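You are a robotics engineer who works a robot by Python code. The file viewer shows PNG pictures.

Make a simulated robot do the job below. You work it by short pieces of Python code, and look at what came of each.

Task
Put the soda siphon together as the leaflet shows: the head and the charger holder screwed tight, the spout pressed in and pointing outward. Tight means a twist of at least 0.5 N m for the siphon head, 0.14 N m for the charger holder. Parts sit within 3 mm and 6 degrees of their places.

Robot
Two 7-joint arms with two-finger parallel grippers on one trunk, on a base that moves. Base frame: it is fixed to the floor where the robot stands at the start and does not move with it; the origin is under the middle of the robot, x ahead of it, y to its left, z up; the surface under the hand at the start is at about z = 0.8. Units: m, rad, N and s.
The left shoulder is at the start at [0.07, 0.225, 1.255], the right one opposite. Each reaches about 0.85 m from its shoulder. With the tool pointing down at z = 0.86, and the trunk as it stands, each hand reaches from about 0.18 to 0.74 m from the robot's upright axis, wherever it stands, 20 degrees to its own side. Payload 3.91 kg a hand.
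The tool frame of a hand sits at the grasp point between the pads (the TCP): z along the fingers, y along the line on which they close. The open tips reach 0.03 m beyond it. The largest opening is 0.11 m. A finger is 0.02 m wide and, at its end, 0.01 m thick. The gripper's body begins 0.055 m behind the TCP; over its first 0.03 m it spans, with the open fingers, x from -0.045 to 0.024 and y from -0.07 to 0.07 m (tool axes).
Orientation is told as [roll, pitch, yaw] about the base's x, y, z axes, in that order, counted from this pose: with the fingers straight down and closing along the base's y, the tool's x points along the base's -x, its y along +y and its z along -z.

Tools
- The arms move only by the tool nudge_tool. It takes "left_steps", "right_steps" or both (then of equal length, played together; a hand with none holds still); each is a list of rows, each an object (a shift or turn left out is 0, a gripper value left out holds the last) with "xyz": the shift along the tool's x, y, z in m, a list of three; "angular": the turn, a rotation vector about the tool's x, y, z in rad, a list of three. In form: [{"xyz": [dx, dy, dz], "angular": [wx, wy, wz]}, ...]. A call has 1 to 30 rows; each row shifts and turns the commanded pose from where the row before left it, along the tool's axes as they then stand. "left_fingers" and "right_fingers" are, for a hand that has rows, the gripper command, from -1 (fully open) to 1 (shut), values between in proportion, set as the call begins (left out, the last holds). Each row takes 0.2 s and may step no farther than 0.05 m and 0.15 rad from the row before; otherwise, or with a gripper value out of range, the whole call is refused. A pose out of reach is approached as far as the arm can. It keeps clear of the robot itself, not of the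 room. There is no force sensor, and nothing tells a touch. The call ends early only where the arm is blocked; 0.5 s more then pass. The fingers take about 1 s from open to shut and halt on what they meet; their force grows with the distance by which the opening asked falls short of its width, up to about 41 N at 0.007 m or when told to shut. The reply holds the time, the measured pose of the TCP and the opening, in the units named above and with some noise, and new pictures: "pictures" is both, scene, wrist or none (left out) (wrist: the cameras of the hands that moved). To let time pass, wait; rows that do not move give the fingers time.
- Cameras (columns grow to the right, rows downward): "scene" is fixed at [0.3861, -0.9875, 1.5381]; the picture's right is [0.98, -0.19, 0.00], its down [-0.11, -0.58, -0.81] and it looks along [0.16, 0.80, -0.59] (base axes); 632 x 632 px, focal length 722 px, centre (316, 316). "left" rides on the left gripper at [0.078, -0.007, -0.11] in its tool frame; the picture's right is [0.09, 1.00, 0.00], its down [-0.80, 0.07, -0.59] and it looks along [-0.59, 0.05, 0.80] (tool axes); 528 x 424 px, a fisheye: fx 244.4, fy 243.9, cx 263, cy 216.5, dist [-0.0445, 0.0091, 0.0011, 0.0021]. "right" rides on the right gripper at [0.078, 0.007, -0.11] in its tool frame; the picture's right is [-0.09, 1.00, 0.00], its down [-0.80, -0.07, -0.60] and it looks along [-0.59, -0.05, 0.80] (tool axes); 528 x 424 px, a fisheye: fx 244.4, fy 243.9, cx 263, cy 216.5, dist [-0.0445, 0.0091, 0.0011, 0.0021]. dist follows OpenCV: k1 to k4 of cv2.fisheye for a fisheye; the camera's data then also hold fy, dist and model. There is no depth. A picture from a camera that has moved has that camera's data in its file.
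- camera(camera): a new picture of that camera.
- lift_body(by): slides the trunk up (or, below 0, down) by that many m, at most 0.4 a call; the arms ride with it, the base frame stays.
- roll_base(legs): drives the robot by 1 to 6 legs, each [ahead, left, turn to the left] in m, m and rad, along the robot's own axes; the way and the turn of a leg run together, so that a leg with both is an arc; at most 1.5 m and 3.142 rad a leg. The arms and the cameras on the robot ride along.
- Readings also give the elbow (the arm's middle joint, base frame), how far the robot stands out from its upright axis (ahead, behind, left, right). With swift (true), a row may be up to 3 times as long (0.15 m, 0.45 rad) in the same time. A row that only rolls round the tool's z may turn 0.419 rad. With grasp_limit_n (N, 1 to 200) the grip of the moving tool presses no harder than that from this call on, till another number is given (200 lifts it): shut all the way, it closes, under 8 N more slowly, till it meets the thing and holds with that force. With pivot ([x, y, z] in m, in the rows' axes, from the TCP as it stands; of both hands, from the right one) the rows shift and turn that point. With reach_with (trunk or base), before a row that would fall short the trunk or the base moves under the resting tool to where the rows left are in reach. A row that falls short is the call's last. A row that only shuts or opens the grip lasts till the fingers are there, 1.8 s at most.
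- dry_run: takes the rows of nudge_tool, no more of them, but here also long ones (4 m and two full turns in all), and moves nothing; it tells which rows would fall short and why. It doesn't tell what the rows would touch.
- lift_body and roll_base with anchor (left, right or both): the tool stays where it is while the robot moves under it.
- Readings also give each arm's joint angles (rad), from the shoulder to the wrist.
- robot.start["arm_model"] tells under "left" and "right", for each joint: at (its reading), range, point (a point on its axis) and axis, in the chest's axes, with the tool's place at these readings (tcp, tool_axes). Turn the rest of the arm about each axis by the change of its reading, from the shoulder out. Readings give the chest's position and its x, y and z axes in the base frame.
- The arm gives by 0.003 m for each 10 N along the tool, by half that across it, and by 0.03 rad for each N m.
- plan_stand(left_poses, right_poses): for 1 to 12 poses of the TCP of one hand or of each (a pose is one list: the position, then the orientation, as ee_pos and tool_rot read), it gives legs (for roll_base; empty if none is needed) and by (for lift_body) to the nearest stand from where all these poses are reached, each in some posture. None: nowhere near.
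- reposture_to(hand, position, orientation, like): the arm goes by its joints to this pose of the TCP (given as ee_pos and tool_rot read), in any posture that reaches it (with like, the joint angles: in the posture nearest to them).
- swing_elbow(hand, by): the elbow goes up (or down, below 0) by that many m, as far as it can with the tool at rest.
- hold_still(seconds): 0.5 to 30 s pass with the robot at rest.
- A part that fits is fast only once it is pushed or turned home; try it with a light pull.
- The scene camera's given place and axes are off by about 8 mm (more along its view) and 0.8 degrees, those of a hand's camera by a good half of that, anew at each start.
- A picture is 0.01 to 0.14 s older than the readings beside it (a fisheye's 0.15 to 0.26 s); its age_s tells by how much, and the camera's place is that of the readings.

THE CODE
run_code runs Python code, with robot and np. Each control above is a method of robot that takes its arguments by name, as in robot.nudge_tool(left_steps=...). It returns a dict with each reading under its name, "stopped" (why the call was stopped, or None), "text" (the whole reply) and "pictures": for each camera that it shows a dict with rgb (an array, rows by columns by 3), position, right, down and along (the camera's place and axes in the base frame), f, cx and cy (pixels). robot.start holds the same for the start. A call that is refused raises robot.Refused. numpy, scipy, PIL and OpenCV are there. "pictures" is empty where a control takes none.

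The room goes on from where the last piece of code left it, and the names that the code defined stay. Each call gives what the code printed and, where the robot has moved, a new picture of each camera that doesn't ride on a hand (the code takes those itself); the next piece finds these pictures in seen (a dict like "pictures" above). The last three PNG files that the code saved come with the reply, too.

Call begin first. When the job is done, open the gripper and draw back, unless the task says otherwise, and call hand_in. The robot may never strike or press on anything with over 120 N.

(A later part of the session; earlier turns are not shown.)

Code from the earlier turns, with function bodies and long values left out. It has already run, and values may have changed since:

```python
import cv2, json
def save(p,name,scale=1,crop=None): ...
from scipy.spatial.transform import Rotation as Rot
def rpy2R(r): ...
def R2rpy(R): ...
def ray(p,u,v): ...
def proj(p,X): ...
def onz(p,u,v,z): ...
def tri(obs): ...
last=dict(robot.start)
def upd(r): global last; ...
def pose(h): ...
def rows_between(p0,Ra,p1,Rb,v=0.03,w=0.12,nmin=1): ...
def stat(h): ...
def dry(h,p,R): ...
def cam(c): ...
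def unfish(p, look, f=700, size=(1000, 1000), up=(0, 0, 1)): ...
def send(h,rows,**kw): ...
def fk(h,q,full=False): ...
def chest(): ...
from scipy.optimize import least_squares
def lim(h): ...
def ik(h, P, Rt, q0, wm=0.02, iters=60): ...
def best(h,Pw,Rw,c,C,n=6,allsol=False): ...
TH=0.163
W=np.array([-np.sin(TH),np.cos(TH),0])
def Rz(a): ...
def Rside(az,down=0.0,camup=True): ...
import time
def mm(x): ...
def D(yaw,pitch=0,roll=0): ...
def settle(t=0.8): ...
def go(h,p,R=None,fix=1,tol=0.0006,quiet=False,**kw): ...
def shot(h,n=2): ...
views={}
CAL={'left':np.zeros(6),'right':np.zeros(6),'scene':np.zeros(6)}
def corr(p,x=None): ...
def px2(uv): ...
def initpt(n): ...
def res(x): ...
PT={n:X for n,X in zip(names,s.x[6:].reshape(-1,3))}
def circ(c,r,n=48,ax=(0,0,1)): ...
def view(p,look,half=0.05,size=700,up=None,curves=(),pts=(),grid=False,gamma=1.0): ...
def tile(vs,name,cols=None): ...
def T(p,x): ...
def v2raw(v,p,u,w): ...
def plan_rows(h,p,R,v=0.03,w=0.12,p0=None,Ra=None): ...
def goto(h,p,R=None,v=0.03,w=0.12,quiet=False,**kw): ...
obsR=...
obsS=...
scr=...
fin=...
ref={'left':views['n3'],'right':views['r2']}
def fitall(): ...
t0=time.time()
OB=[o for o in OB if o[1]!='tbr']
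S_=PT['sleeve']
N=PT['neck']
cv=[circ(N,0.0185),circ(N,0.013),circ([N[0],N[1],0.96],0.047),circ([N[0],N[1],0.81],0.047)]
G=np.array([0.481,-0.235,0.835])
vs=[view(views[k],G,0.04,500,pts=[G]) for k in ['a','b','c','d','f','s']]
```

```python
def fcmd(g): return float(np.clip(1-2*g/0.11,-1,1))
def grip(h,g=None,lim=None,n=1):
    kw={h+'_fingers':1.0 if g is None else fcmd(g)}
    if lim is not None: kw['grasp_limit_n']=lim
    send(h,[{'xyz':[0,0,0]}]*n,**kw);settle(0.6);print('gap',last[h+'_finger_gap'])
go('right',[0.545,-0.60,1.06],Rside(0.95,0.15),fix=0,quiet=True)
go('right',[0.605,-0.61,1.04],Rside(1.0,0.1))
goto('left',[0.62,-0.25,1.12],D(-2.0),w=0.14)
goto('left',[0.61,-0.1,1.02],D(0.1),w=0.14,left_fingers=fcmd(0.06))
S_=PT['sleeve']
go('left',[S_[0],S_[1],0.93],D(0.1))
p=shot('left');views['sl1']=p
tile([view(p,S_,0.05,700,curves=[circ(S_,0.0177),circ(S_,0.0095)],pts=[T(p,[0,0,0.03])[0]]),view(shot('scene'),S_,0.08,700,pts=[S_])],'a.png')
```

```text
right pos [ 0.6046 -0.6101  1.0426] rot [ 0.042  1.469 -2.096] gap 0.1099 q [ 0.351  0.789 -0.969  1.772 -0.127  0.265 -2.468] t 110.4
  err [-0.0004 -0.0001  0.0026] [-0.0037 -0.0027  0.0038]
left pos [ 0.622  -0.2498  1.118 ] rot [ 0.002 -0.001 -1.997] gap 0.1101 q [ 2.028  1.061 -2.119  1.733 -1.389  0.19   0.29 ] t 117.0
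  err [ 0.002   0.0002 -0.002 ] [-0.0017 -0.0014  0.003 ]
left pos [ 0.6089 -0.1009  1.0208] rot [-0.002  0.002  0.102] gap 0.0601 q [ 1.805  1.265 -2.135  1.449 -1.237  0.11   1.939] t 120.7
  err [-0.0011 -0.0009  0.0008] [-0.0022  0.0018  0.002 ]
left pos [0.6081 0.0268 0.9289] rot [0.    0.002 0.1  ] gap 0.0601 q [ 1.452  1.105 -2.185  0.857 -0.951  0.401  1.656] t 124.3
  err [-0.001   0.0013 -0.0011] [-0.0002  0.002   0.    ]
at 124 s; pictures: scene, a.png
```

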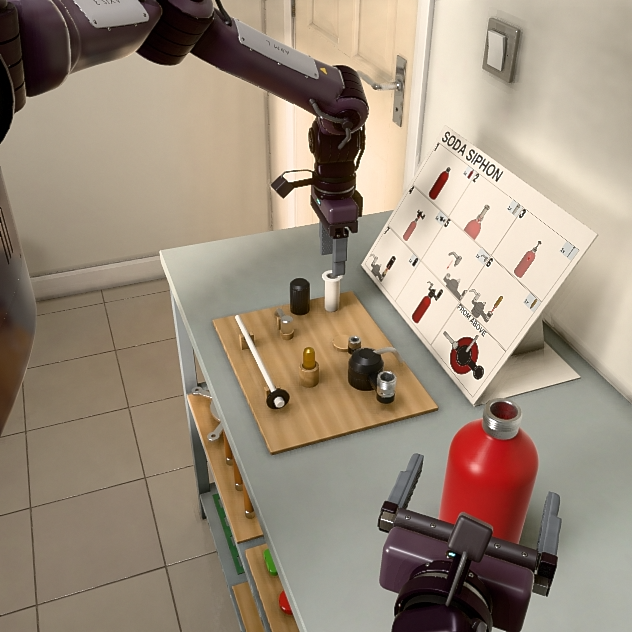

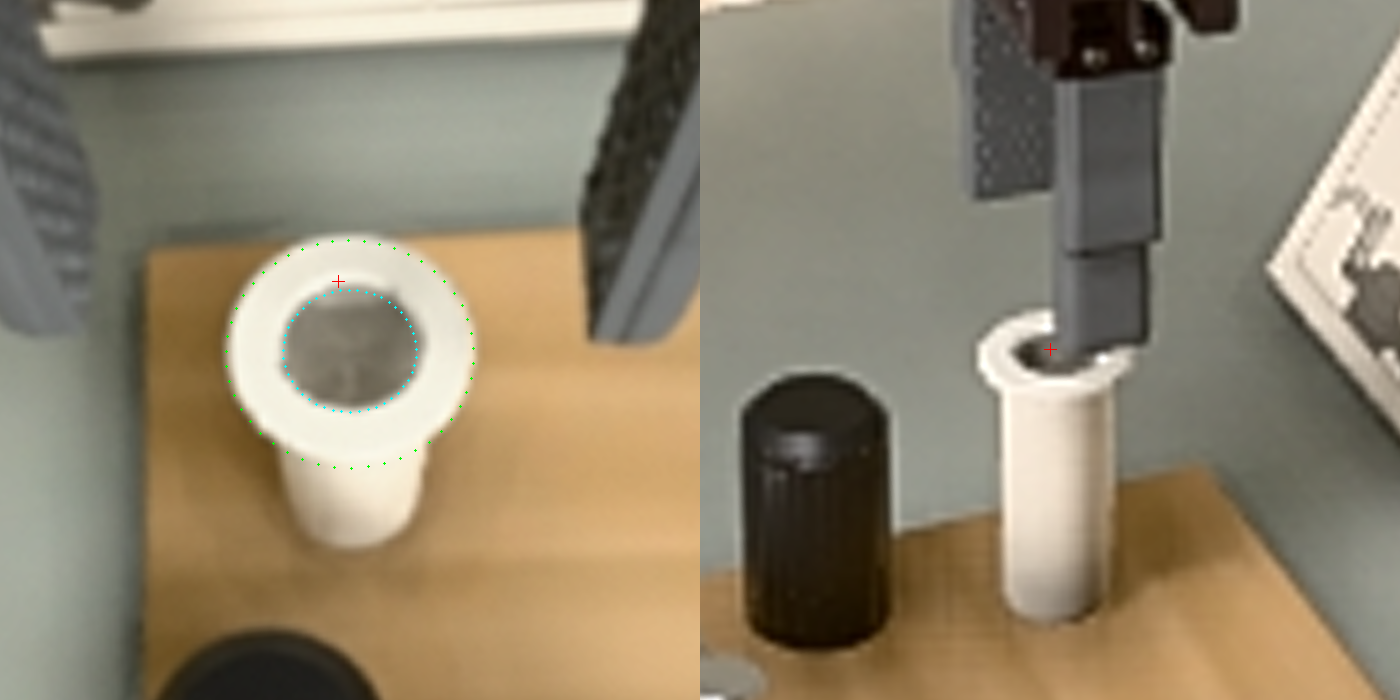

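```python
def step(h,d=(0,0,0),rv=(0,0,0),n=1,t=0.8,quiet=False,**kw):
    # world-frame increment of the commanded pose
    p0,Ra=pose(h);d=np.array(d,float);rv=np.array(rv,float);rows=[];Rc=Ra.copy()
    for i in range(n):
        rows.append({'xyz':(Rc.T@d/n).tolist(),'angular':(Rc.T@rv/n).tolist()});Rc=Rot.from_rotvec(rv/n).as_matrix()@Rc
    r=send(h,rows,**kw)
    if t: settle(t)
    p1,R1=pose(h)
    if not quiet: print('step',d*1000,'->',((p1-p0)*1000).round(1),'rot',Rot.from_matrix(R1@Ra.T).as_rotvec().round(3),'pos',p1,'gap',last[h+'_finger_gap'])
    return r
for d in [(0,0,0),(0,0,0),(0.001,0,0),(0.001,0,0),(-0.001,0,0),(0,-0.001,0),(0,-0.001,0),(0,0.001,0),(0,0,0.001),(0,0,-0.001),(0,0,-0.001),(0,0,-0.005)]:
    step('left',d)
```

```text
step [0. 0. 0.] -> [-0.1  0.1  0. ] rot [0. 0. 0.] pos [0.608  0.0269 0.9289] gap 0.0601
step [0. 0. 0.] -> [0. 0. 0.] rot [0. 0. 0.] pos [0.608  0.0269 0.9289] gap 0.0601
step [1. 0. 0.] -> [1.  0.2 1.3] rot [0. 0. 0.] pos [0.609  0.0271 0.9302] gap 0.0601
step [1. 0. 0.] -> [ 0.9  0.9 -0.3] rot [0. 0. 0.] pos [0.6099 0.028  0.9299] gap 0.0601
step [-1.  0.  0.] -> [-0.3 -1.6 -1.6] rot [0. 0. 0.] pos [0.6096 0.0264 0.9283] gap 0.0601
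step [ 0. -1.  0.] -> [-0.1 -0.1  0.9] rot [0. 0. 0.] pos [0.6095 0.0263 0.9292] gap 0.0601
step [ 0. -1.  0.] -> [-0.1 -1.6 -0.1] rot [0. 0. 0.] pos [0.6094 0.0247 0.9291] gap 0.0601
step [0. 1. 0.] -> [ 1.2 -0.2  0.8] rot [0. 0. 0.] pos [0.6106 0.0245 0.9299] gap 0.0601
step [0. 0. 1.] -> [-0.6  1.7  0.4] rot [0. 0. 0.] pos [0.61   0.0262 0.9303] gap 0.0601
step [ 0.  0. -1.] -> [ 0.1  0.1 -0.7] rot [0. 0. 0.] pos [0.6101 0.0263 0.9296] gap 0.0601
step [ 0.  0. -1.] -> [-1.5  0.5 -0.6] rot [0. 0. 0.] pos [0.6086 0.0268 0.929 ] gap 0.0601
step [ 0.  0. -5.] -> [ 0.8 -0.1 -4.8] rot [0. 0. 0.] pos [0.6094 0.0267 0.9242] gap 0.0601
at 140 s; pictures: scene
```

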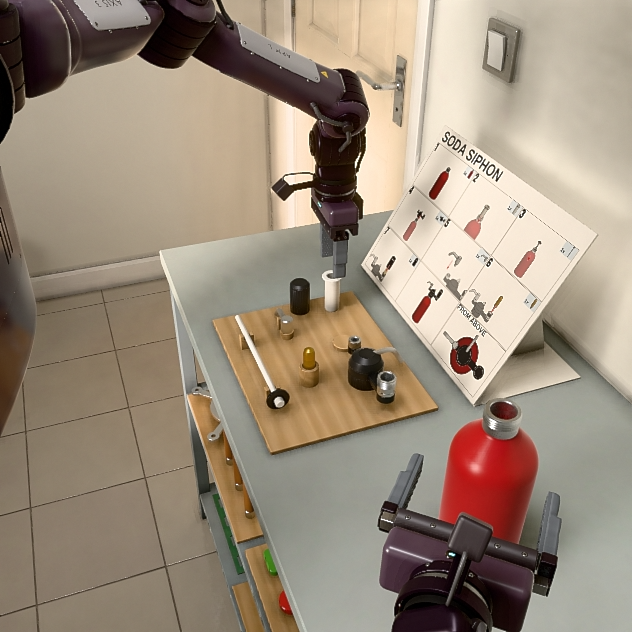

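```python
def gray(p): return cv2.cvtColor(p['rgb'],cv2.COLOR_RGB2GRAY).astype(np.float32)
def track(p0,p1,uv,hw=25):
    u,v=int(round(uv[0])),int(round(uv[1]));a=gray(p0)[v-hw:v+hw,u-hw:u+hw];b=gray(p1)
    m=cv2.matchTemplate(b[max(0,v-hw-20):v+hw+20,max(0,u-hw-20):u+hw+20],a,cv2.TM_CCOEFF_NORMED);_,_,_,loc=cv2.minMaxLoc(m)
    Wm=np.array([[1,0,max(0,u-hw-20)+loc[0]],[0,1,max(0,v-hw-20)+loc[1]]],np.float32)
    _,Wm=cv2.findTransformECC(a,b,Wm,cv2.MOTION_TRANSLATION,(3,50,1e-5),None,3)
    return np.array([Wm[0,2]-(u-hw),Wm[1,2]-(v-hw)])
pa=shot('left');uv=proj(corr(pa),S_)[0];pp0=pose('left')[0];cum=np.zeros(3)
for d in [(0.001,0,0),(0.001,0,0),(-0.001,0,0),(-0.001,0,0),(0,-0.001,0),(0,-0.001,0),(0,0.001,0),(0,0.001,0),(0,-0.001,0)]:
    step('left',d,quiet=True);cum+=d;pb=shot('left');duv=track(pa,pb,uv)
    mv=S_-onz(corr(pa),*(uv+duv),S_[2])
    print('cmd',(cum*1000).round(1),'read',((pose('left')[0]-pp0)*1000).round(1),'cam',(mv*1000).round(2),last['left_tool_rot'],last['left_joint angles'], (pb['position']-pa['position'])*1000)
```

```text
cmd [1. 0. 0.] read [ 0.6 -2.   0.8] cam [ 1.34 -0.85  0.  ] [0.0, 0.002, 0.1] [1.435, 1.091, -2.178, 0.84, -0.944, 0.408, 1.658] [ 0.8 -0.7  0.3]
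cmd [2. 0. 0.] read [ 1.5 -2.1  0.2] cam [ 2.31 -0.76  0.  ] [0.0, 0.002, 0.1] [1.429, 1.084, -2.178, 0.829, -0.942, 0.414, 1.658] [ 2.  -0.4 -0.9]
cmd [1. 0. 0.] read [ 2.3 -1.5  1.1] cam [ 1.8  -0.87  0.  ] [0.0, 0.002, 0.1] [1.431, 1.087, -2.176, 0.833, -0.942, 0.41, 1.658] [ 2.4  0.7 -0.4]
cmd [0. 0. 0.] read [ 0.6 -0.9 -0.3] cam [ 0.84 -0.24  0.  ] [0.0, 0.002, 0.1] [1.429, 1.089, -2.176, 0.833, -0.942, 0.41, 1.658] [ 1.   0.5 -0.6]
cmd [ 0. -1.  0.] read [ 0.  -2.   0.3] cam [ 0.06 -1.58  0.  ] [0.0, 0.002, 0.1] [1.435, 1.098, -2.173, 0.848, -0.944, 0.401, 1.66] [ 0.4 -1.7  0.4]
cmd [ 0. -2.  0.] read [ 0.4 -3.7  1.3] cam [ 0.71 -3.06  0.  ] [0.0, 0.002, 0.1] [1.436, 1.098, -2.171, 0.855, -0.946, 0.396, 1.662] [ 0.9 -3.5 -0.7]
cmd [ 0. -1.  0.] read [ 1.  -0.7  0.6] cam [ 0.45 -1.37  0.  ] [0.0, 0.002, 0.1] [1.435, 1.098, -2.171, 0.848, -0.948, 0.4, 1.658] [-0.2 -1.7  2.2]
cmd [0. 0. 0.] read [ 0.4 -2.3  0.2] cam [ 0.1 -1.2  0. ] [0.0, 0.002, 0.1] [1.429, 1.093, -2.171, 0.841, -0.942, 0.403, 1.658] [ 0.2  0.  -1.4]
cmd [ 0. -1.  0.] read [ 0.4 -2.3  0.2] cam [ 0.09 -1.18  0.  ] [0.0, 0.002, 0.1] [1.429, 1.093, -2.171, 0.841, -0.942, 0.403, 1.658] [ 0.2  0.  -1.4]
at 151 s; pictures: scene
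```

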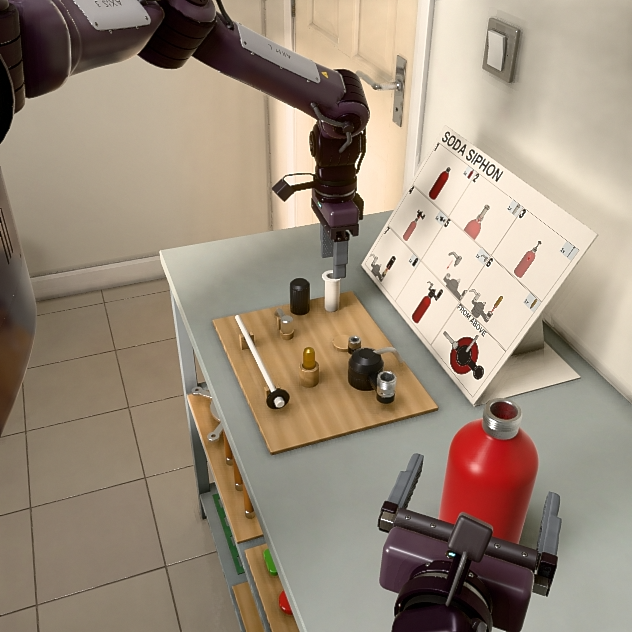

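```python
go('left',[0.6096,0.0253,0.8990],D(0.1),v=0.01,fix=0)
p1=shot('left');s1=shot('scene')
grip('left',None,lim=15)
p2=shot('left');s2=shot('scene')
tile([view(p1,S_,0.04,500,curves=[circ(S_,0.0177)]),view(s1,S_,0.05,500),view(p2,S_,0.04,500,curves=[circ(S_,0.0177)]),view(s2,S_,0.05,500)],'a.png',2)
stat('left')
```

```text
left pos [0.6097 0.0256 0.8996] rot [0.    0.002 0.1  ] gap 0.0601 q [ 1.332  1.038 -2.157  0.757 -0.88   0.445  1.677] t 153.3
  err [0.0001 0.0003 0.0006] [-0.0002  0.002   0.    ]
gap 0.0334
left pos [0.6102 0.0265 0.8972] rot [ 0.002 -0.006  0.1  ] gap 0.0334 q [ 1.33   1.047 -2.147  0.771 -0.876  0.431  1.677] t 156.6
at 157 s; pictures: scene, a.png
```

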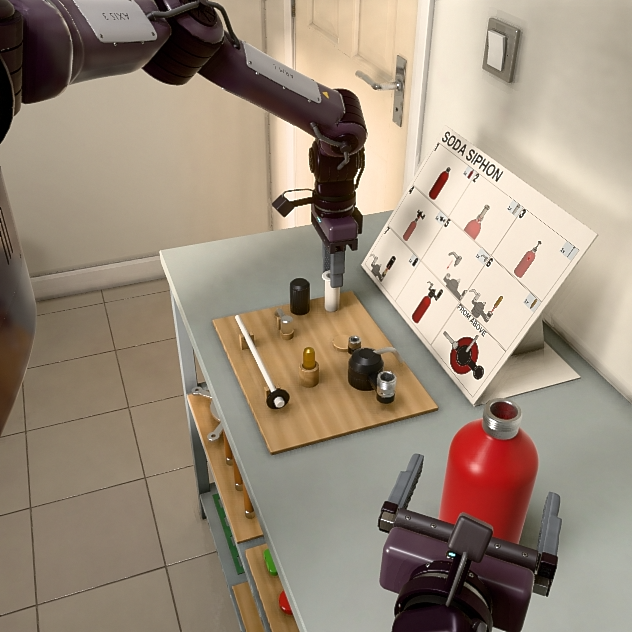

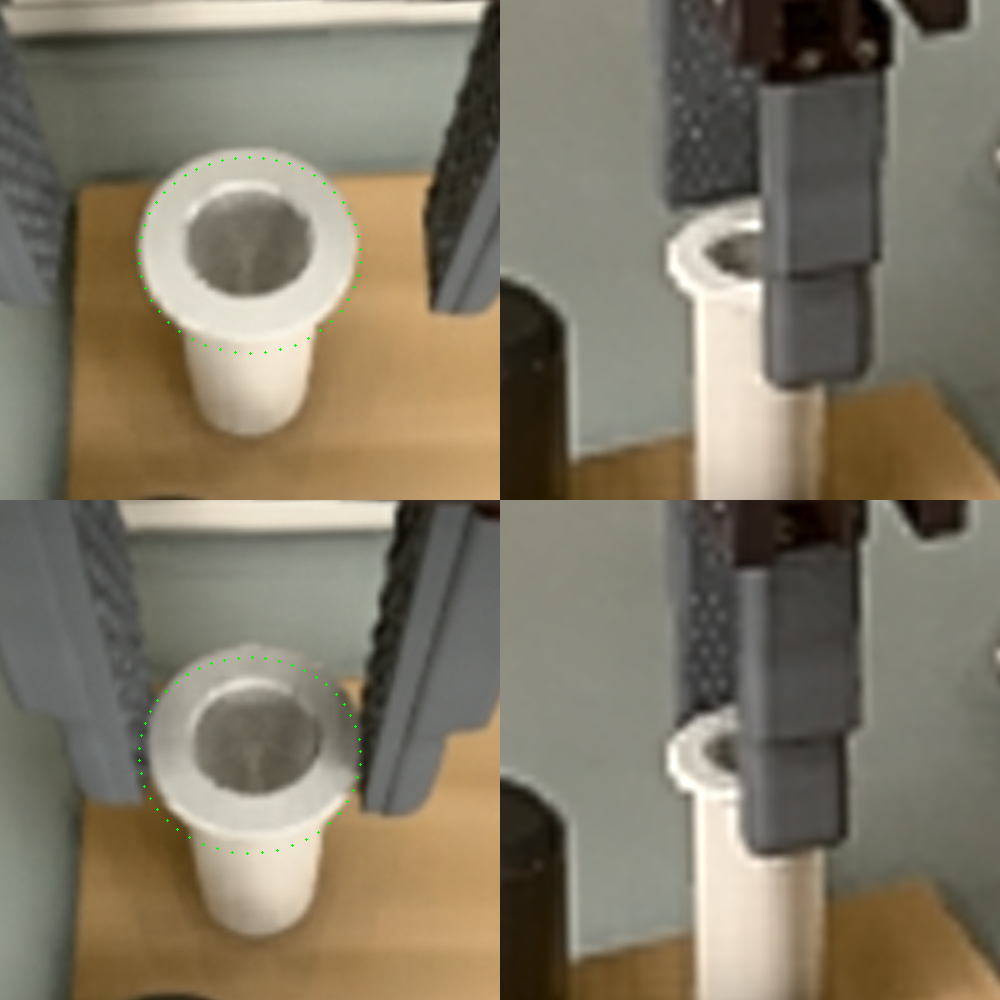

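```python
step('left',[0,0,0.03],n=4)
step('left',[0,0,0.06],n=3)
s1=shot('scene');p1=shot('left')
goto('left',[0.64,-0.2,1.145],D(-0.3),v=0.025)
go('left',[N[0],N[1],1.135],D(-0.57),v=0.025)
def trio(look,half=0.05,size=600,curves=(),pts=(),name='a.png',cams=('left','right','scene'),gamma=1.0):
    global cur,cv_
    cur={h:shot(h) for h in cams}
    cv_={h:view(cur[h],look,half,size,curves=curves,pts=pts,gamma=gamma) for h in cams}
    tile([cv_[h] for h in cams],name)
tp,Rt_=pose('left')
trio(N+[0,0,0.03],0.065,600,curves=[circ(N,0.0135),circ(tp+Rt_@[0,0,0.0235],0.0172),circ(tp+Rt_@[0,0,0.0235+0.067],0.0122)])
tile([view(s1,S_,0.12,500),view(p1,S_,0.08,500)],'b.png')
```

```text
step [ 0.  0. 30.] -> [-0.3 -0.4 30. ] rot [-0.001 -0.     0.002] pos [0.6099 0.0261 0.9272] gap 0.0334
step [ 0.  0. 60.] -> [-0.2 -1.2 59.1] rot [0. 0. 0.] pos [0.6097 0.0249 0.9863] gap 0.0334
left pos [ 0.6378 -0.2011  1.1464] rot [ 0.001  0.    -0.302] gap 0.0334 q [ 2.122  1.075 -2.182  1.592 -1.447  0.248  1.808] t 163.4
  err [-0.0022 -0.0011  0.0014] [ 0.001  -0.0003 -0.002 ]
left pos [ 0.6827 -0.4893  1.134 ] rot [ 0.002 -0.004 -0.565] gap 0.0334 q [ 1.943  0.344 -2.049  1.393 -1.285  0.396  2.115] t 169.0
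  err [ 0.0012 -0.0004 -0.001 ] [-0.0005 -0.0044  0.005 ]
at 169 s; pictures: scene, a.png, b.png
```

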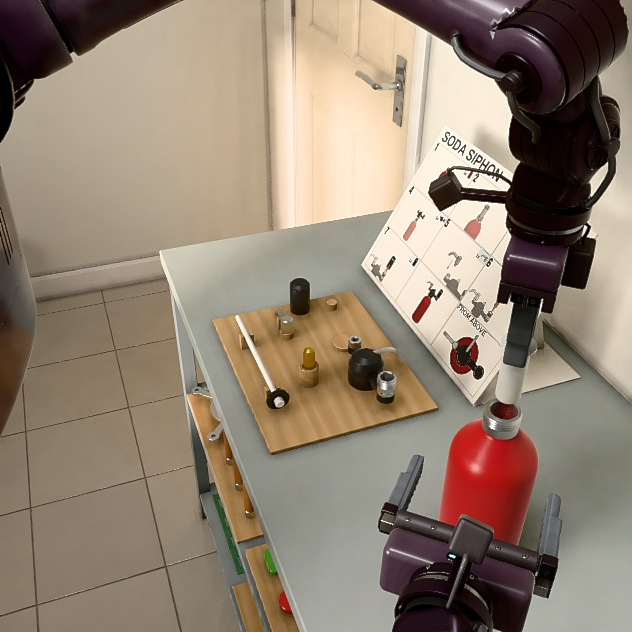

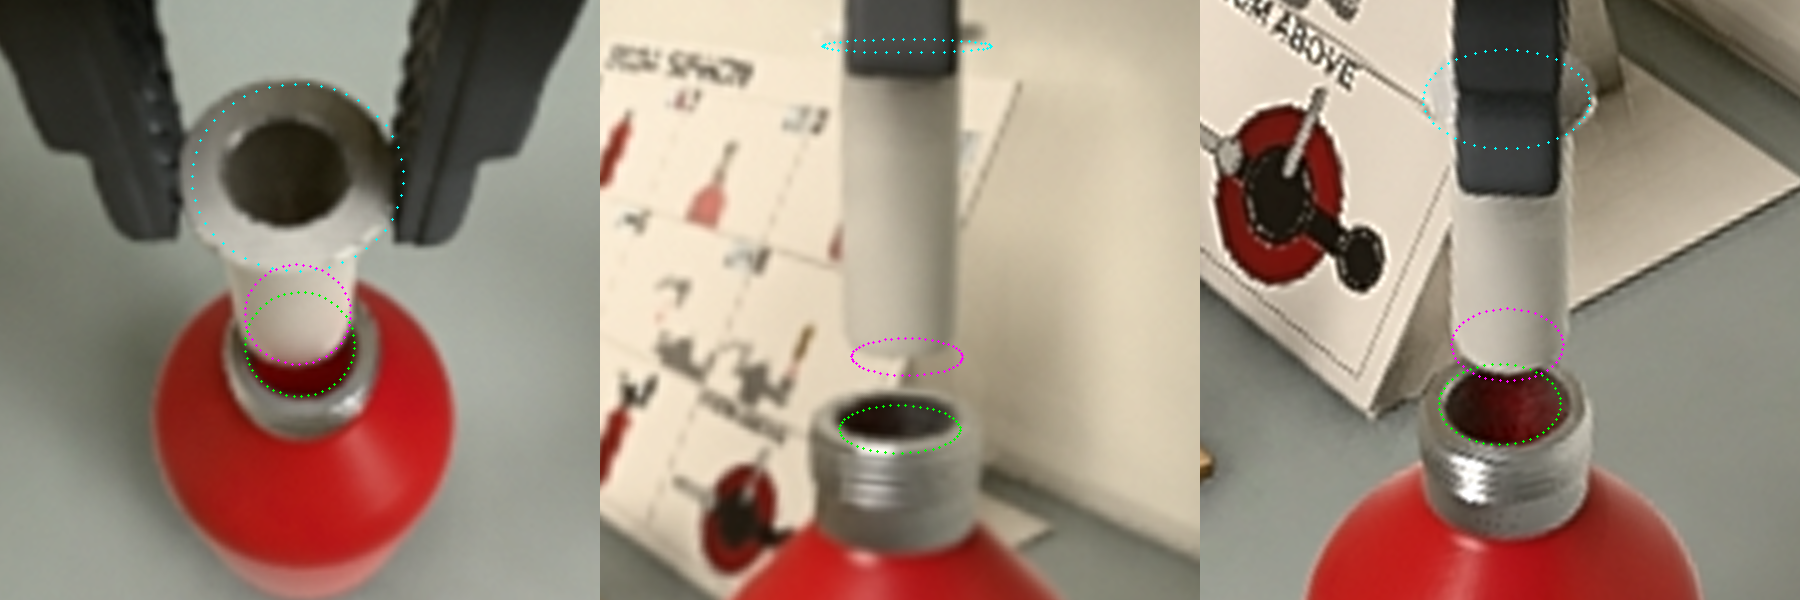

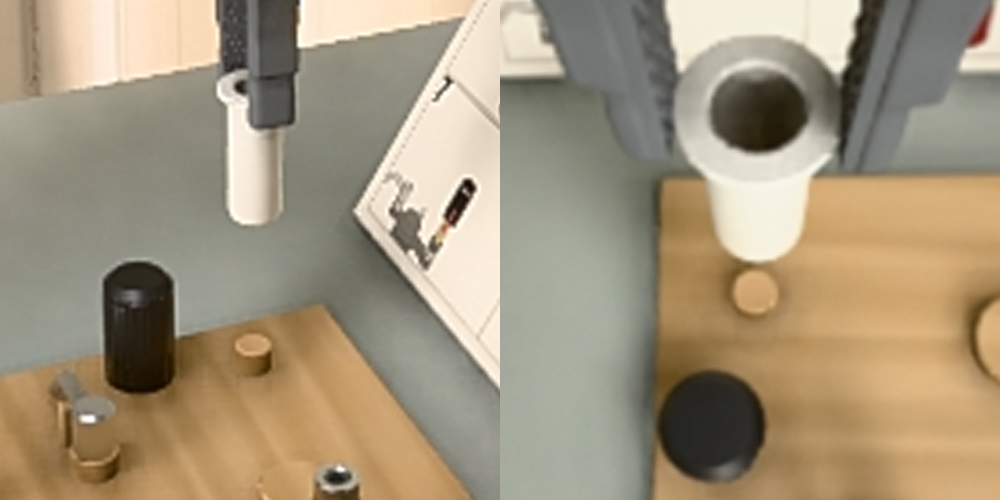

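```python
MNT={}
for h in ['left','right']:
    ps=[v for v in views.values() if v['hand']==h]+[cur[h]]+([p1,p2,pa,pb] if h=='left' else [])
    ts=np.array([p['Rt'].T@(p['position']-p['tcp']) for p in ps]);Rs=Rot.from_matrix([p['Rt'].T@np.stack([p['right'],p['down'],p['along']],1) for p in ps])
    print(h,ts.mean(0),ts.std(0),(Rs*Rs.mean().inv()).as_rotvec().std(0));print(Rs.mean().as_matrix().T)
    MNT[h]=[ts.mean(0),Rs.mean().as_matrix()]
```

```text
left [ 0.0778 -0.0069 -0.1094] [0.001  0.0011 0.0008] [0.0015 0.0013 0.0012]
[[ 0.0879  0.9961  0.0004]
 [-0.8005  0.0709 -0.5951]
 [-0.5928  0.0521  0.8037]]
right [ 0.078   0.0082 -0.109 ] [0.0006 0.0009 0.0009] [0.0014 0.0013 0.0007]
[[-0.0871  0.9962  0.0004]
 [-0.801  -0.0698 -0.5946]
 [-0.5923 -0.0521  0.804 ]]
at 169 s; pictures: none, as the robot has not moved
```

```python
MNT['left'][0]=np.array([0.078,-0.0068,-0.1097]);MNT['right'][0]=np.array([0.078,0.007,-0.1097])
def fuse(p):
    h=p['hand']
    if h=='scene' or p.get('fused'): return p
    t,M=MNT[h];Mc=np.stack([p['right'],p['down'],p['along']],1)
    Rf=Rot.from_matrix([p['Rt'],Mc@M.T]).mean().as_matrix()
    tcp=(p['tcp']+p['position']-Rf@t)/2
    p['tcp'],p['Rt']=tcp,Rf;p['position']=tcp+Rf@t;p['right'],p['down'],p['along']=(Rf@M).T;p['fused']=True
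    return p
for v in views.values(): fuse(v)
def shot(h,n=2):
    ps=[cam(h) for i in range(n)]
    p=dict(ps[-1]);p['rgb']=np.mean([x['rgb'].astype(float) for x in ps],0).round().astype(np.uint8)
    p['hand']=h
    if h!='scene': p['tcp'],p['Rt']=pose(h);fuse(p)
    return p
fitall()
N=PT['neck']
step('left',[-0.0005,0,-0.013],n=2)
p=shot('left')
trio(N+[0,0,0.01],0.04,600,curves=[circ(N,0.0135),circ(T(p,[0,0,0.0225])[0],0.0172),circ(T(p,[0,0,0.0225+0.067])[0],0.0122)])
```

```text
rms 0.35280509355731066
self [-0.2  0.1 -0.  -0.2  0.1  0.3 -0.3 -0.2  0.1 -0.1  0.2  0.1  0.5 -0.3 -0.2  0.1 -0.2  0.5 -0.1  0.2 -0.2 -0.3 -0.1 -0.5  0.3 -0.   0.5 -0.4  0.3
  0.9  0.3  0.1]
left [0.0028 0.0042 0.0041 0.0005 0.0127 0.001 ]
right [-0.0036 -0.0004  0.0045  0.0003  0.0041 -0.0082]
scene [ 0.0067  0.0027 -0.001   0.0025 -0.0061 -0.0099]
geom [ 0.0252  0.0442  0.0243 -0.0661  0.0097  0.0559  0.0296]
E [[ 0.0003  0.0006 -0.0004 -0.0002 -0.0002  0.0008]
 [ 0.0001 -0.0001  0.     -0.0002  0.0006 -0.0005]
 [-0.0001 -0.0002 -0.      0.0009 -0.0011 -0.0003]
 [ 0.0001 -0.     -0.0001 -0.      0.0005  0.0003]
 [ 0.0002  0.0001  0.0006 -0.0005 -0.0005  0.0001]
 [-0.0003 -0.0002  0.0001 -0.0008 -0.0007 -0.0014]
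 [ 0.0004  0.0001  0.     -0.0004  0.0013  0.0003]
 [-0.0001  0.0002  0.0001 -0.0008 -0.0001 -0.    ]
 [ 0.0001 -0.0004 -0.0001  0.0014  0.0004  0.0001]
 [ 0.0001  0.      0.     -0.0001  0.0005  0.0001]
 [-0.0004 -0.     -0.     -0.0001 -0.001  -0.0002]
 [ 0.0001  0.0001 -0.0002  0.0007 -0.0013  0.001 ]
 [-0.     -0.0001 -0.      0.0006  0.0002  0.0002]
 [ 0.      0.      0.      0.0002 -0.0003 -0.0003]]
BL [0.6557 0.0743 0.8069]
BR [ 0.7145 -0.2498  0.8055]
FL [0.4015 0.0268 0.8086]
FR [ 0.4602 -0.2952  0.8074]
csock [ 0.6346 -0.2391  0.8682]
disc [ 0.6083 -0.0817  0.813 ]
head [ 0.6215 -0.1711  0.8579]
holder [0.5531 0.0295 0.8642]
lbl [0.6952 0.1628 0.8029]
lbr [ 0.7684 -0.253   0.804 ]
ltr [ 0.9157 -0.2259  1.0639]
neck [ 0.6814 -0.4892  1.0258]
sleeve [0.609  0.0252 0.8744]
spout [ 0.5202 -0.0415  0.8419]
ssock [ 0.6141 -0.1266  0.8524]
tc [0.3135 0.2881 0.7998]
tip [ 0.4417 -0.0049  0.8342]
[('head', 0, array([-0.7,  2. ])), ('csock', 3, array([-1.4, -0.6]))]
step [ -0.5   0.  -13. ] -> [ -0.6   0.  -13.5] rot [0. 0. 0.] pos [ 0.6821 -0.4893  1.1205] gap 0.0334
at 171 s; pictures: scene, a.png
```

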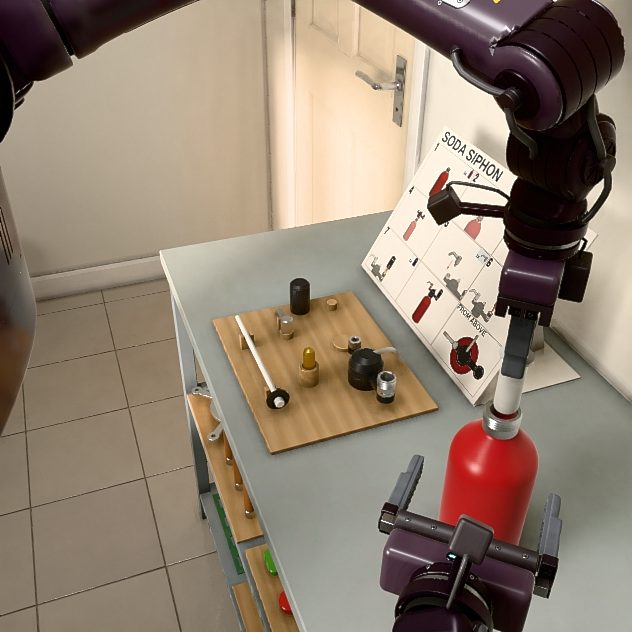

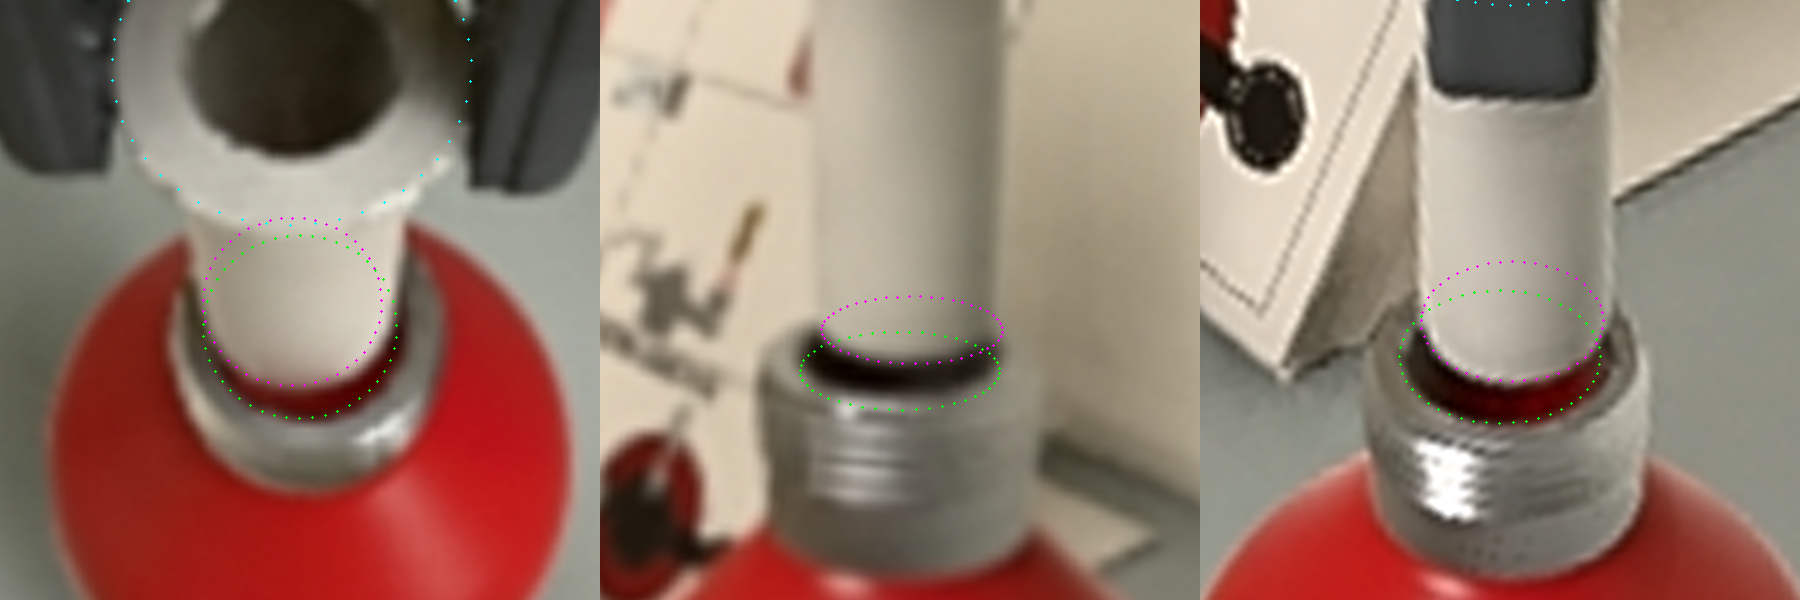

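```python
step('left',[-0.0014,-0.0005,-0.002])
trio(N+[0,0,0.01],0.04,600,name='a.png')
step('left',[0,0,-0.010],n=5)
trio(N+[0,0,0.01],0.04,600,name='b.png')
```

```text
step [-1.4 -0.5 -2. ] -> [-2.4 -0.4 -2.3] rot [0. 0. 0.] pos [ 0.6797 -0.4897  1.1182] gap 0.0335
step [  0.   0. -10.] -> [ 1.1  0.5 -9.3] rot [-0.002  0.001 -0.   ] pos [ 0.6808 -0.4892  1.1089] gap 0.0335
at 174 s; pictures: scene, a.png, b.png
```

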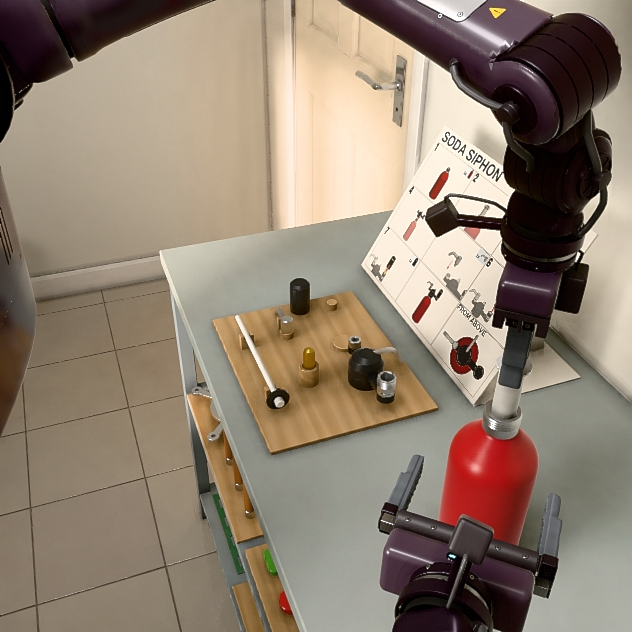

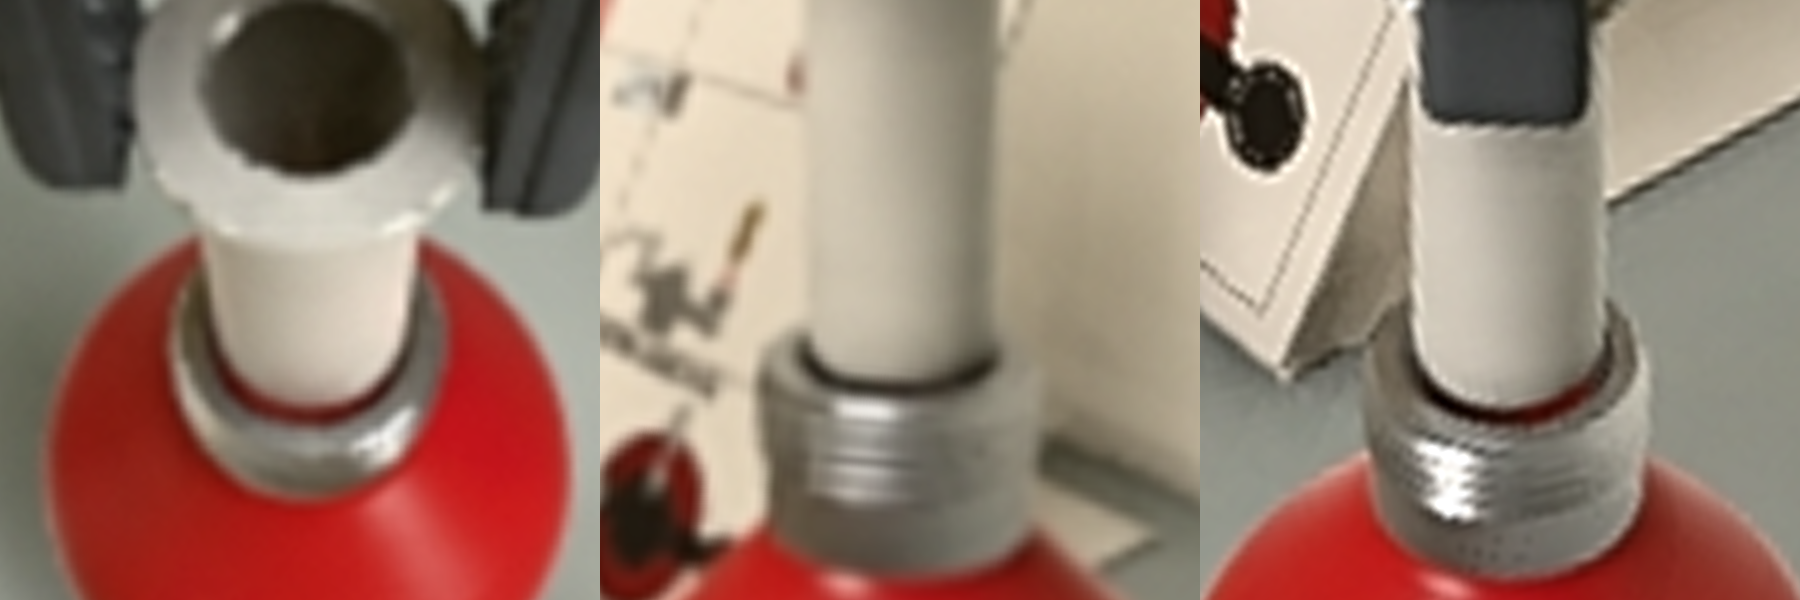

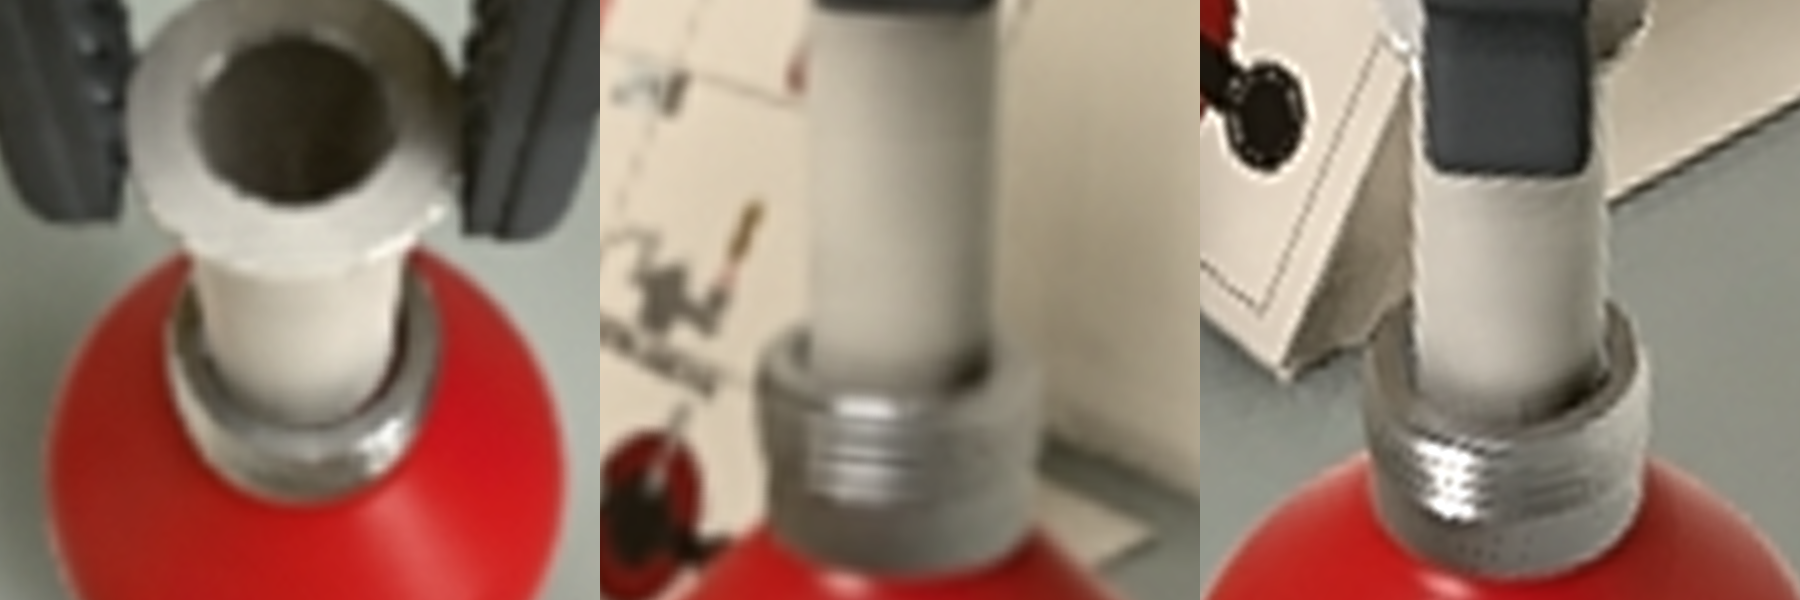

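```python
step('left',[-0.0002,-0.0003,-0.025],n=8)
trio(N+[0,0,0.01],0.04,600,name='a.png')
step('left',[0,0,-0.0255],n=8)
trio(N+[0,0,0.01],0.04,600,name='b.png')
```

```text
step [ -0.2  -0.3 -25. ] -> [  1.5   0.1 -24.6] rot [0.004 0.001 0.   ] pos [ 0.6823 -0.4891  1.0843] gap 0.0335
step [  0.    0.  -25.5] -> [ -1.1   0.4 -26.8] rot [0. 0. 0.] pos [ 0.6812 -0.4887  1.0575] gap 0.0335
at 180 s; pictures: scene, a.png, b.png
```

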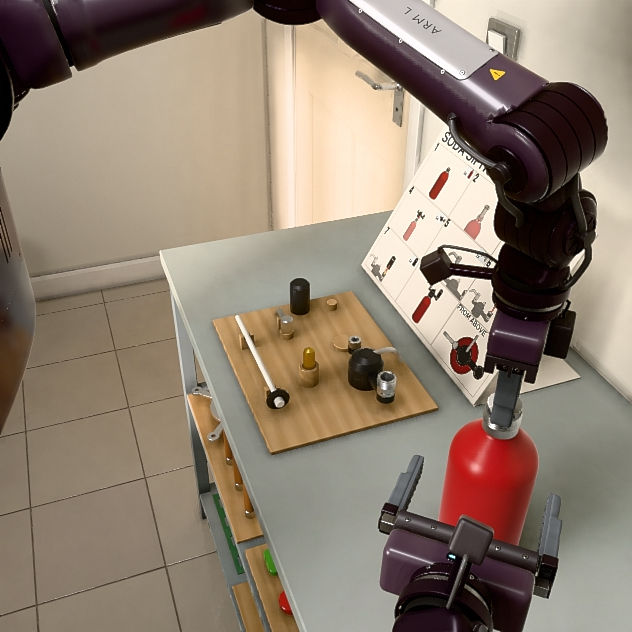

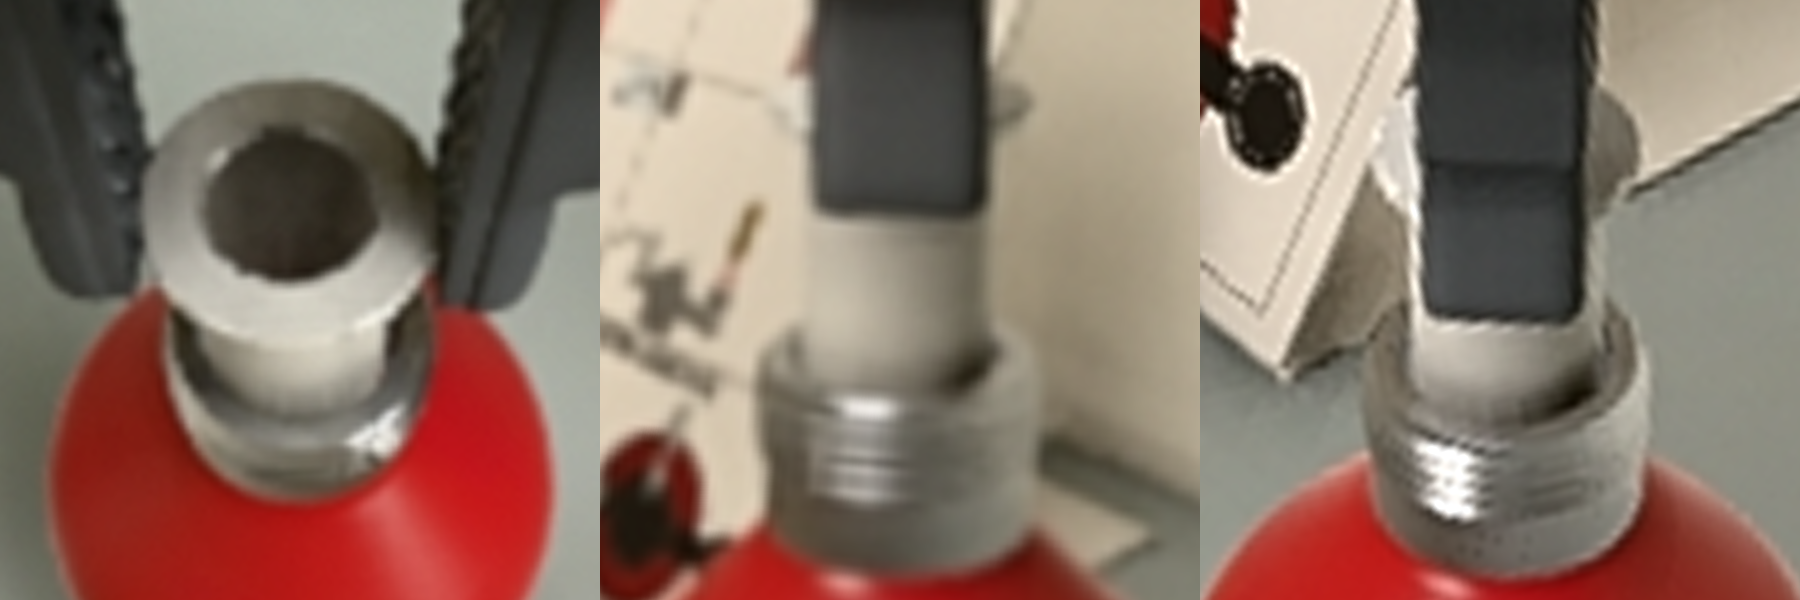

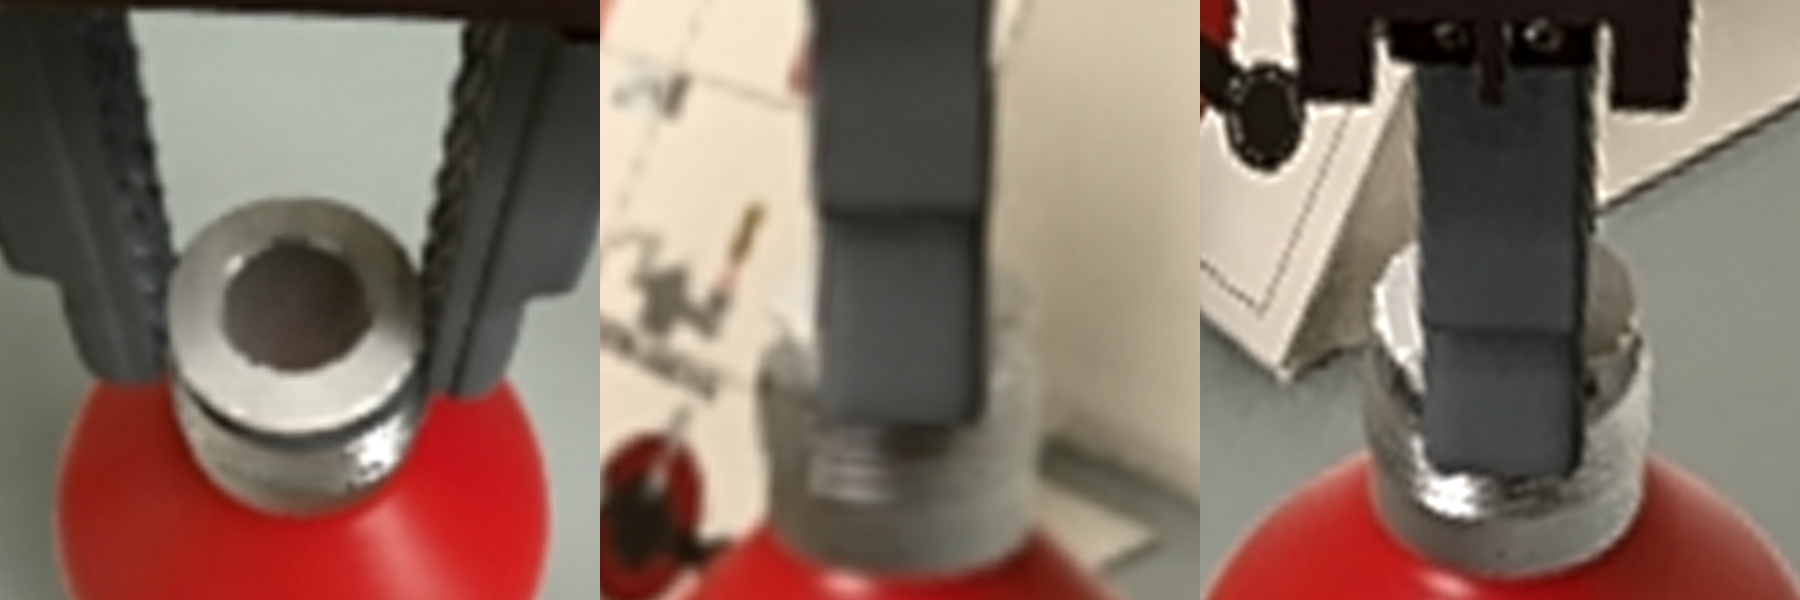

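```python
grip('left',0.055)
step('left',[0,0,0.04],n=3)
trio(N+[0,0,0.0],0.04,600,name='a.png')
```

```text
gap 0.0547
step [ 0.  0. 40.] -> [ 1.7  1.4 40.6] rot [0. 0. 0.] pos [ 0.683  -0.4871  1.0976] gap 0.0547
at 183 s; pictures: scene, a.png
```

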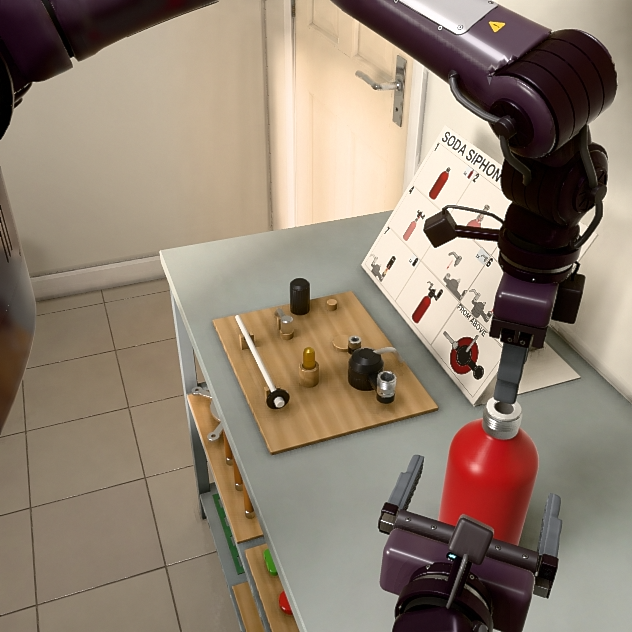

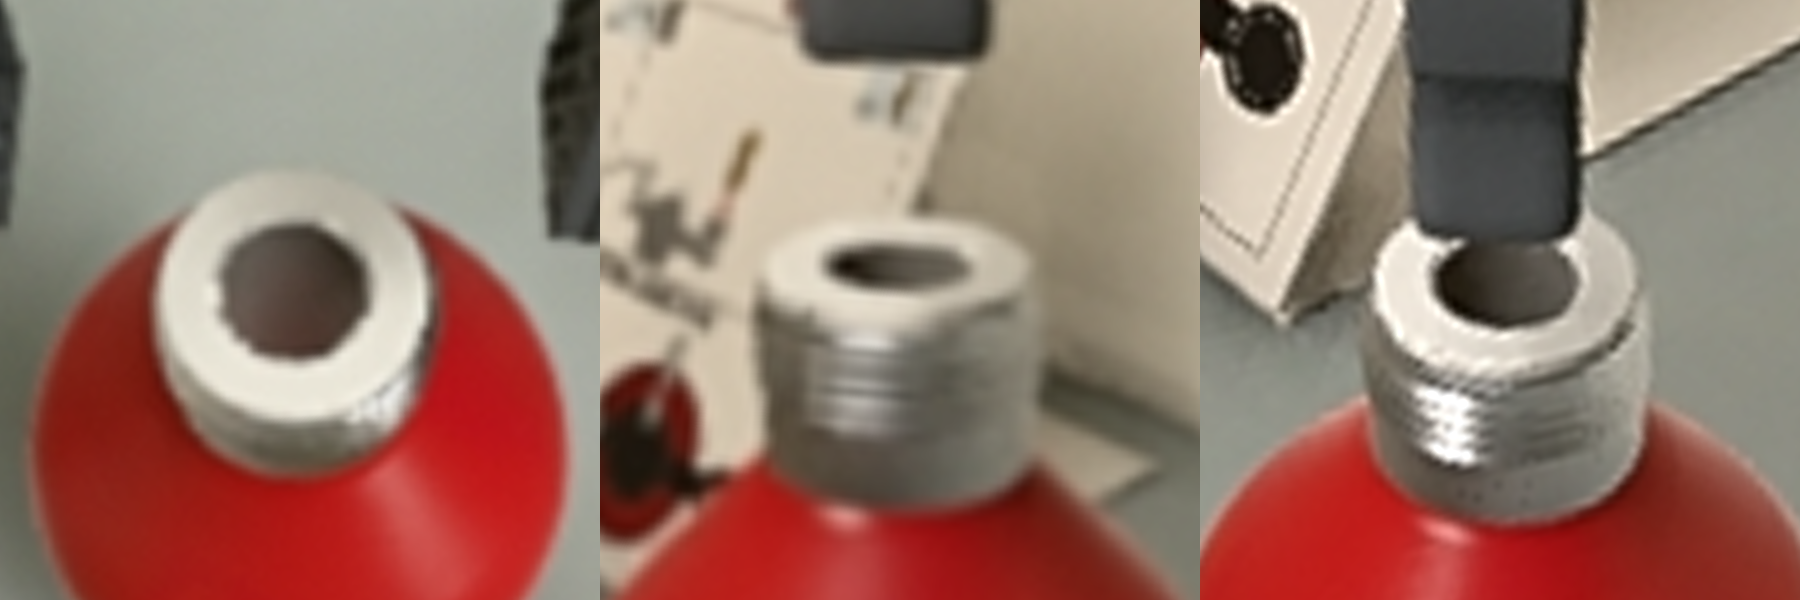

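```python
goto('left',[0.62,-0.40,1.13],D(-1.5),w=0.14,left_fingers=fcmd(0.04))
goto('left',[0.53,-0.26,1.03],D(-3.5),w=0.14)
go('left',[0.48,-0.19,0.93],D(TH+np.pi/2),w=0.14,fix=0);views['t1']=shot('left')
go('left',[0.475,-0.225,0.89],D(TH+np.pi/2),fix=0);views['t2']=shot('left')
views['s2']=shot('scene')
G=np.array([0.476,-0.217,0.8342]);TP=PT['tip']
vs=[view(views[k],G,0.03,600,pts=[G],up=W) for k in ['t1','t2','d']]+[view(views[k],G,0.03,600,pts=[G]) for k in ['f','s2','c']]
tile(vs,'a.png',3)
save(views['t1'],'b.png',2)
c,C=chest()
for az in [0,-0.4,-0.8,-1.2]:
    print(az,[best('left',[N[0],N[1],z],Rside(az,0),c,C,5) for z in (1.28,1.04)])
```

```text
left pos [ 0.6181 -0.4     1.1306] rot [ 0.    -0.004 -1.501] gap 0.0403 q [ 2.138  0.651 -2.238  1.82  -1.166  0.353  1.248] t 184.9
  err [-0.0019  0.      0.0006] [-0.004  -0.0003 -0.001 ]
left pos [ 0.5324 -0.2594  1.029 ] rot [0.001 0.001 2.782] gap 0.0403 q [ 1.927  1.241 -2.234  2.037 -1.227 -0.044 -1.094] t 189.0
  err [ 0.0024  0.0006 -0.001 ] [-0.0013 -0.0006 -0.0012]
left pos [ 0.4792 -0.1917  0.9304] rot [ 0.002 -0.001  1.734] gap 0.0403 q [ 1.649  1.447 -2.262  1.953 -0.988 -0.209 -2.454] t 191.9
  err [-0.0008 -0.0017  0.0004] [0.0007 0.0021 0.0002]
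left pos [ 0.4733 -0.2248  0.8889] rot [ 0.002 -0.001  1.734] gap 0.0403 q [ 1.497  1.302 -2.251  1.925 -0.857 -0.26  -2.361] t 193.5
  err [-0.0017  0.0002 -0.0011] [0.0007 0.0021 0.0002]
0 [(np.float64(0.34), array([ 0.24,  0.11, -0.69,  2.17,  0.98, -0.64,  2.72])), (np.float64(0.63), array([-0.01,  0.23, -0.73,  1.69,  0.82, -0.09, -3.  ]))]
-0.4 [(np.float64(0.26), array([ 1.14,  1.1 , -1.5 ,  2.25,  0.46, -0.75, -2.05])), (np.float64(0.75), array([ 0.22,  0.7 , -1.01,  1.76,  0.64, -0.11, -2.53]))]
-0.8 [(np.float64(0.36), array([ 0.42,  1.02, -0.52,  2.15, -0.19, -0.16, -2.  ])), (np.float64(0.84), array([ 0.65,  0.93, -1.45,  1.67,  0.54,  0.17, -2.14]))]
-1.2 [(np.float64(0.6), array([ 0.69,  1.08, -0.7 ,  1.91, -0.33,  0.4 , -1.94])), (np.float64(1.06), array([ 0.37,  0.76, -0.71,  1.46, -0.39,  0.63, -2.52]))]
at 193 s; pictures: scene, a.png, b.png
```

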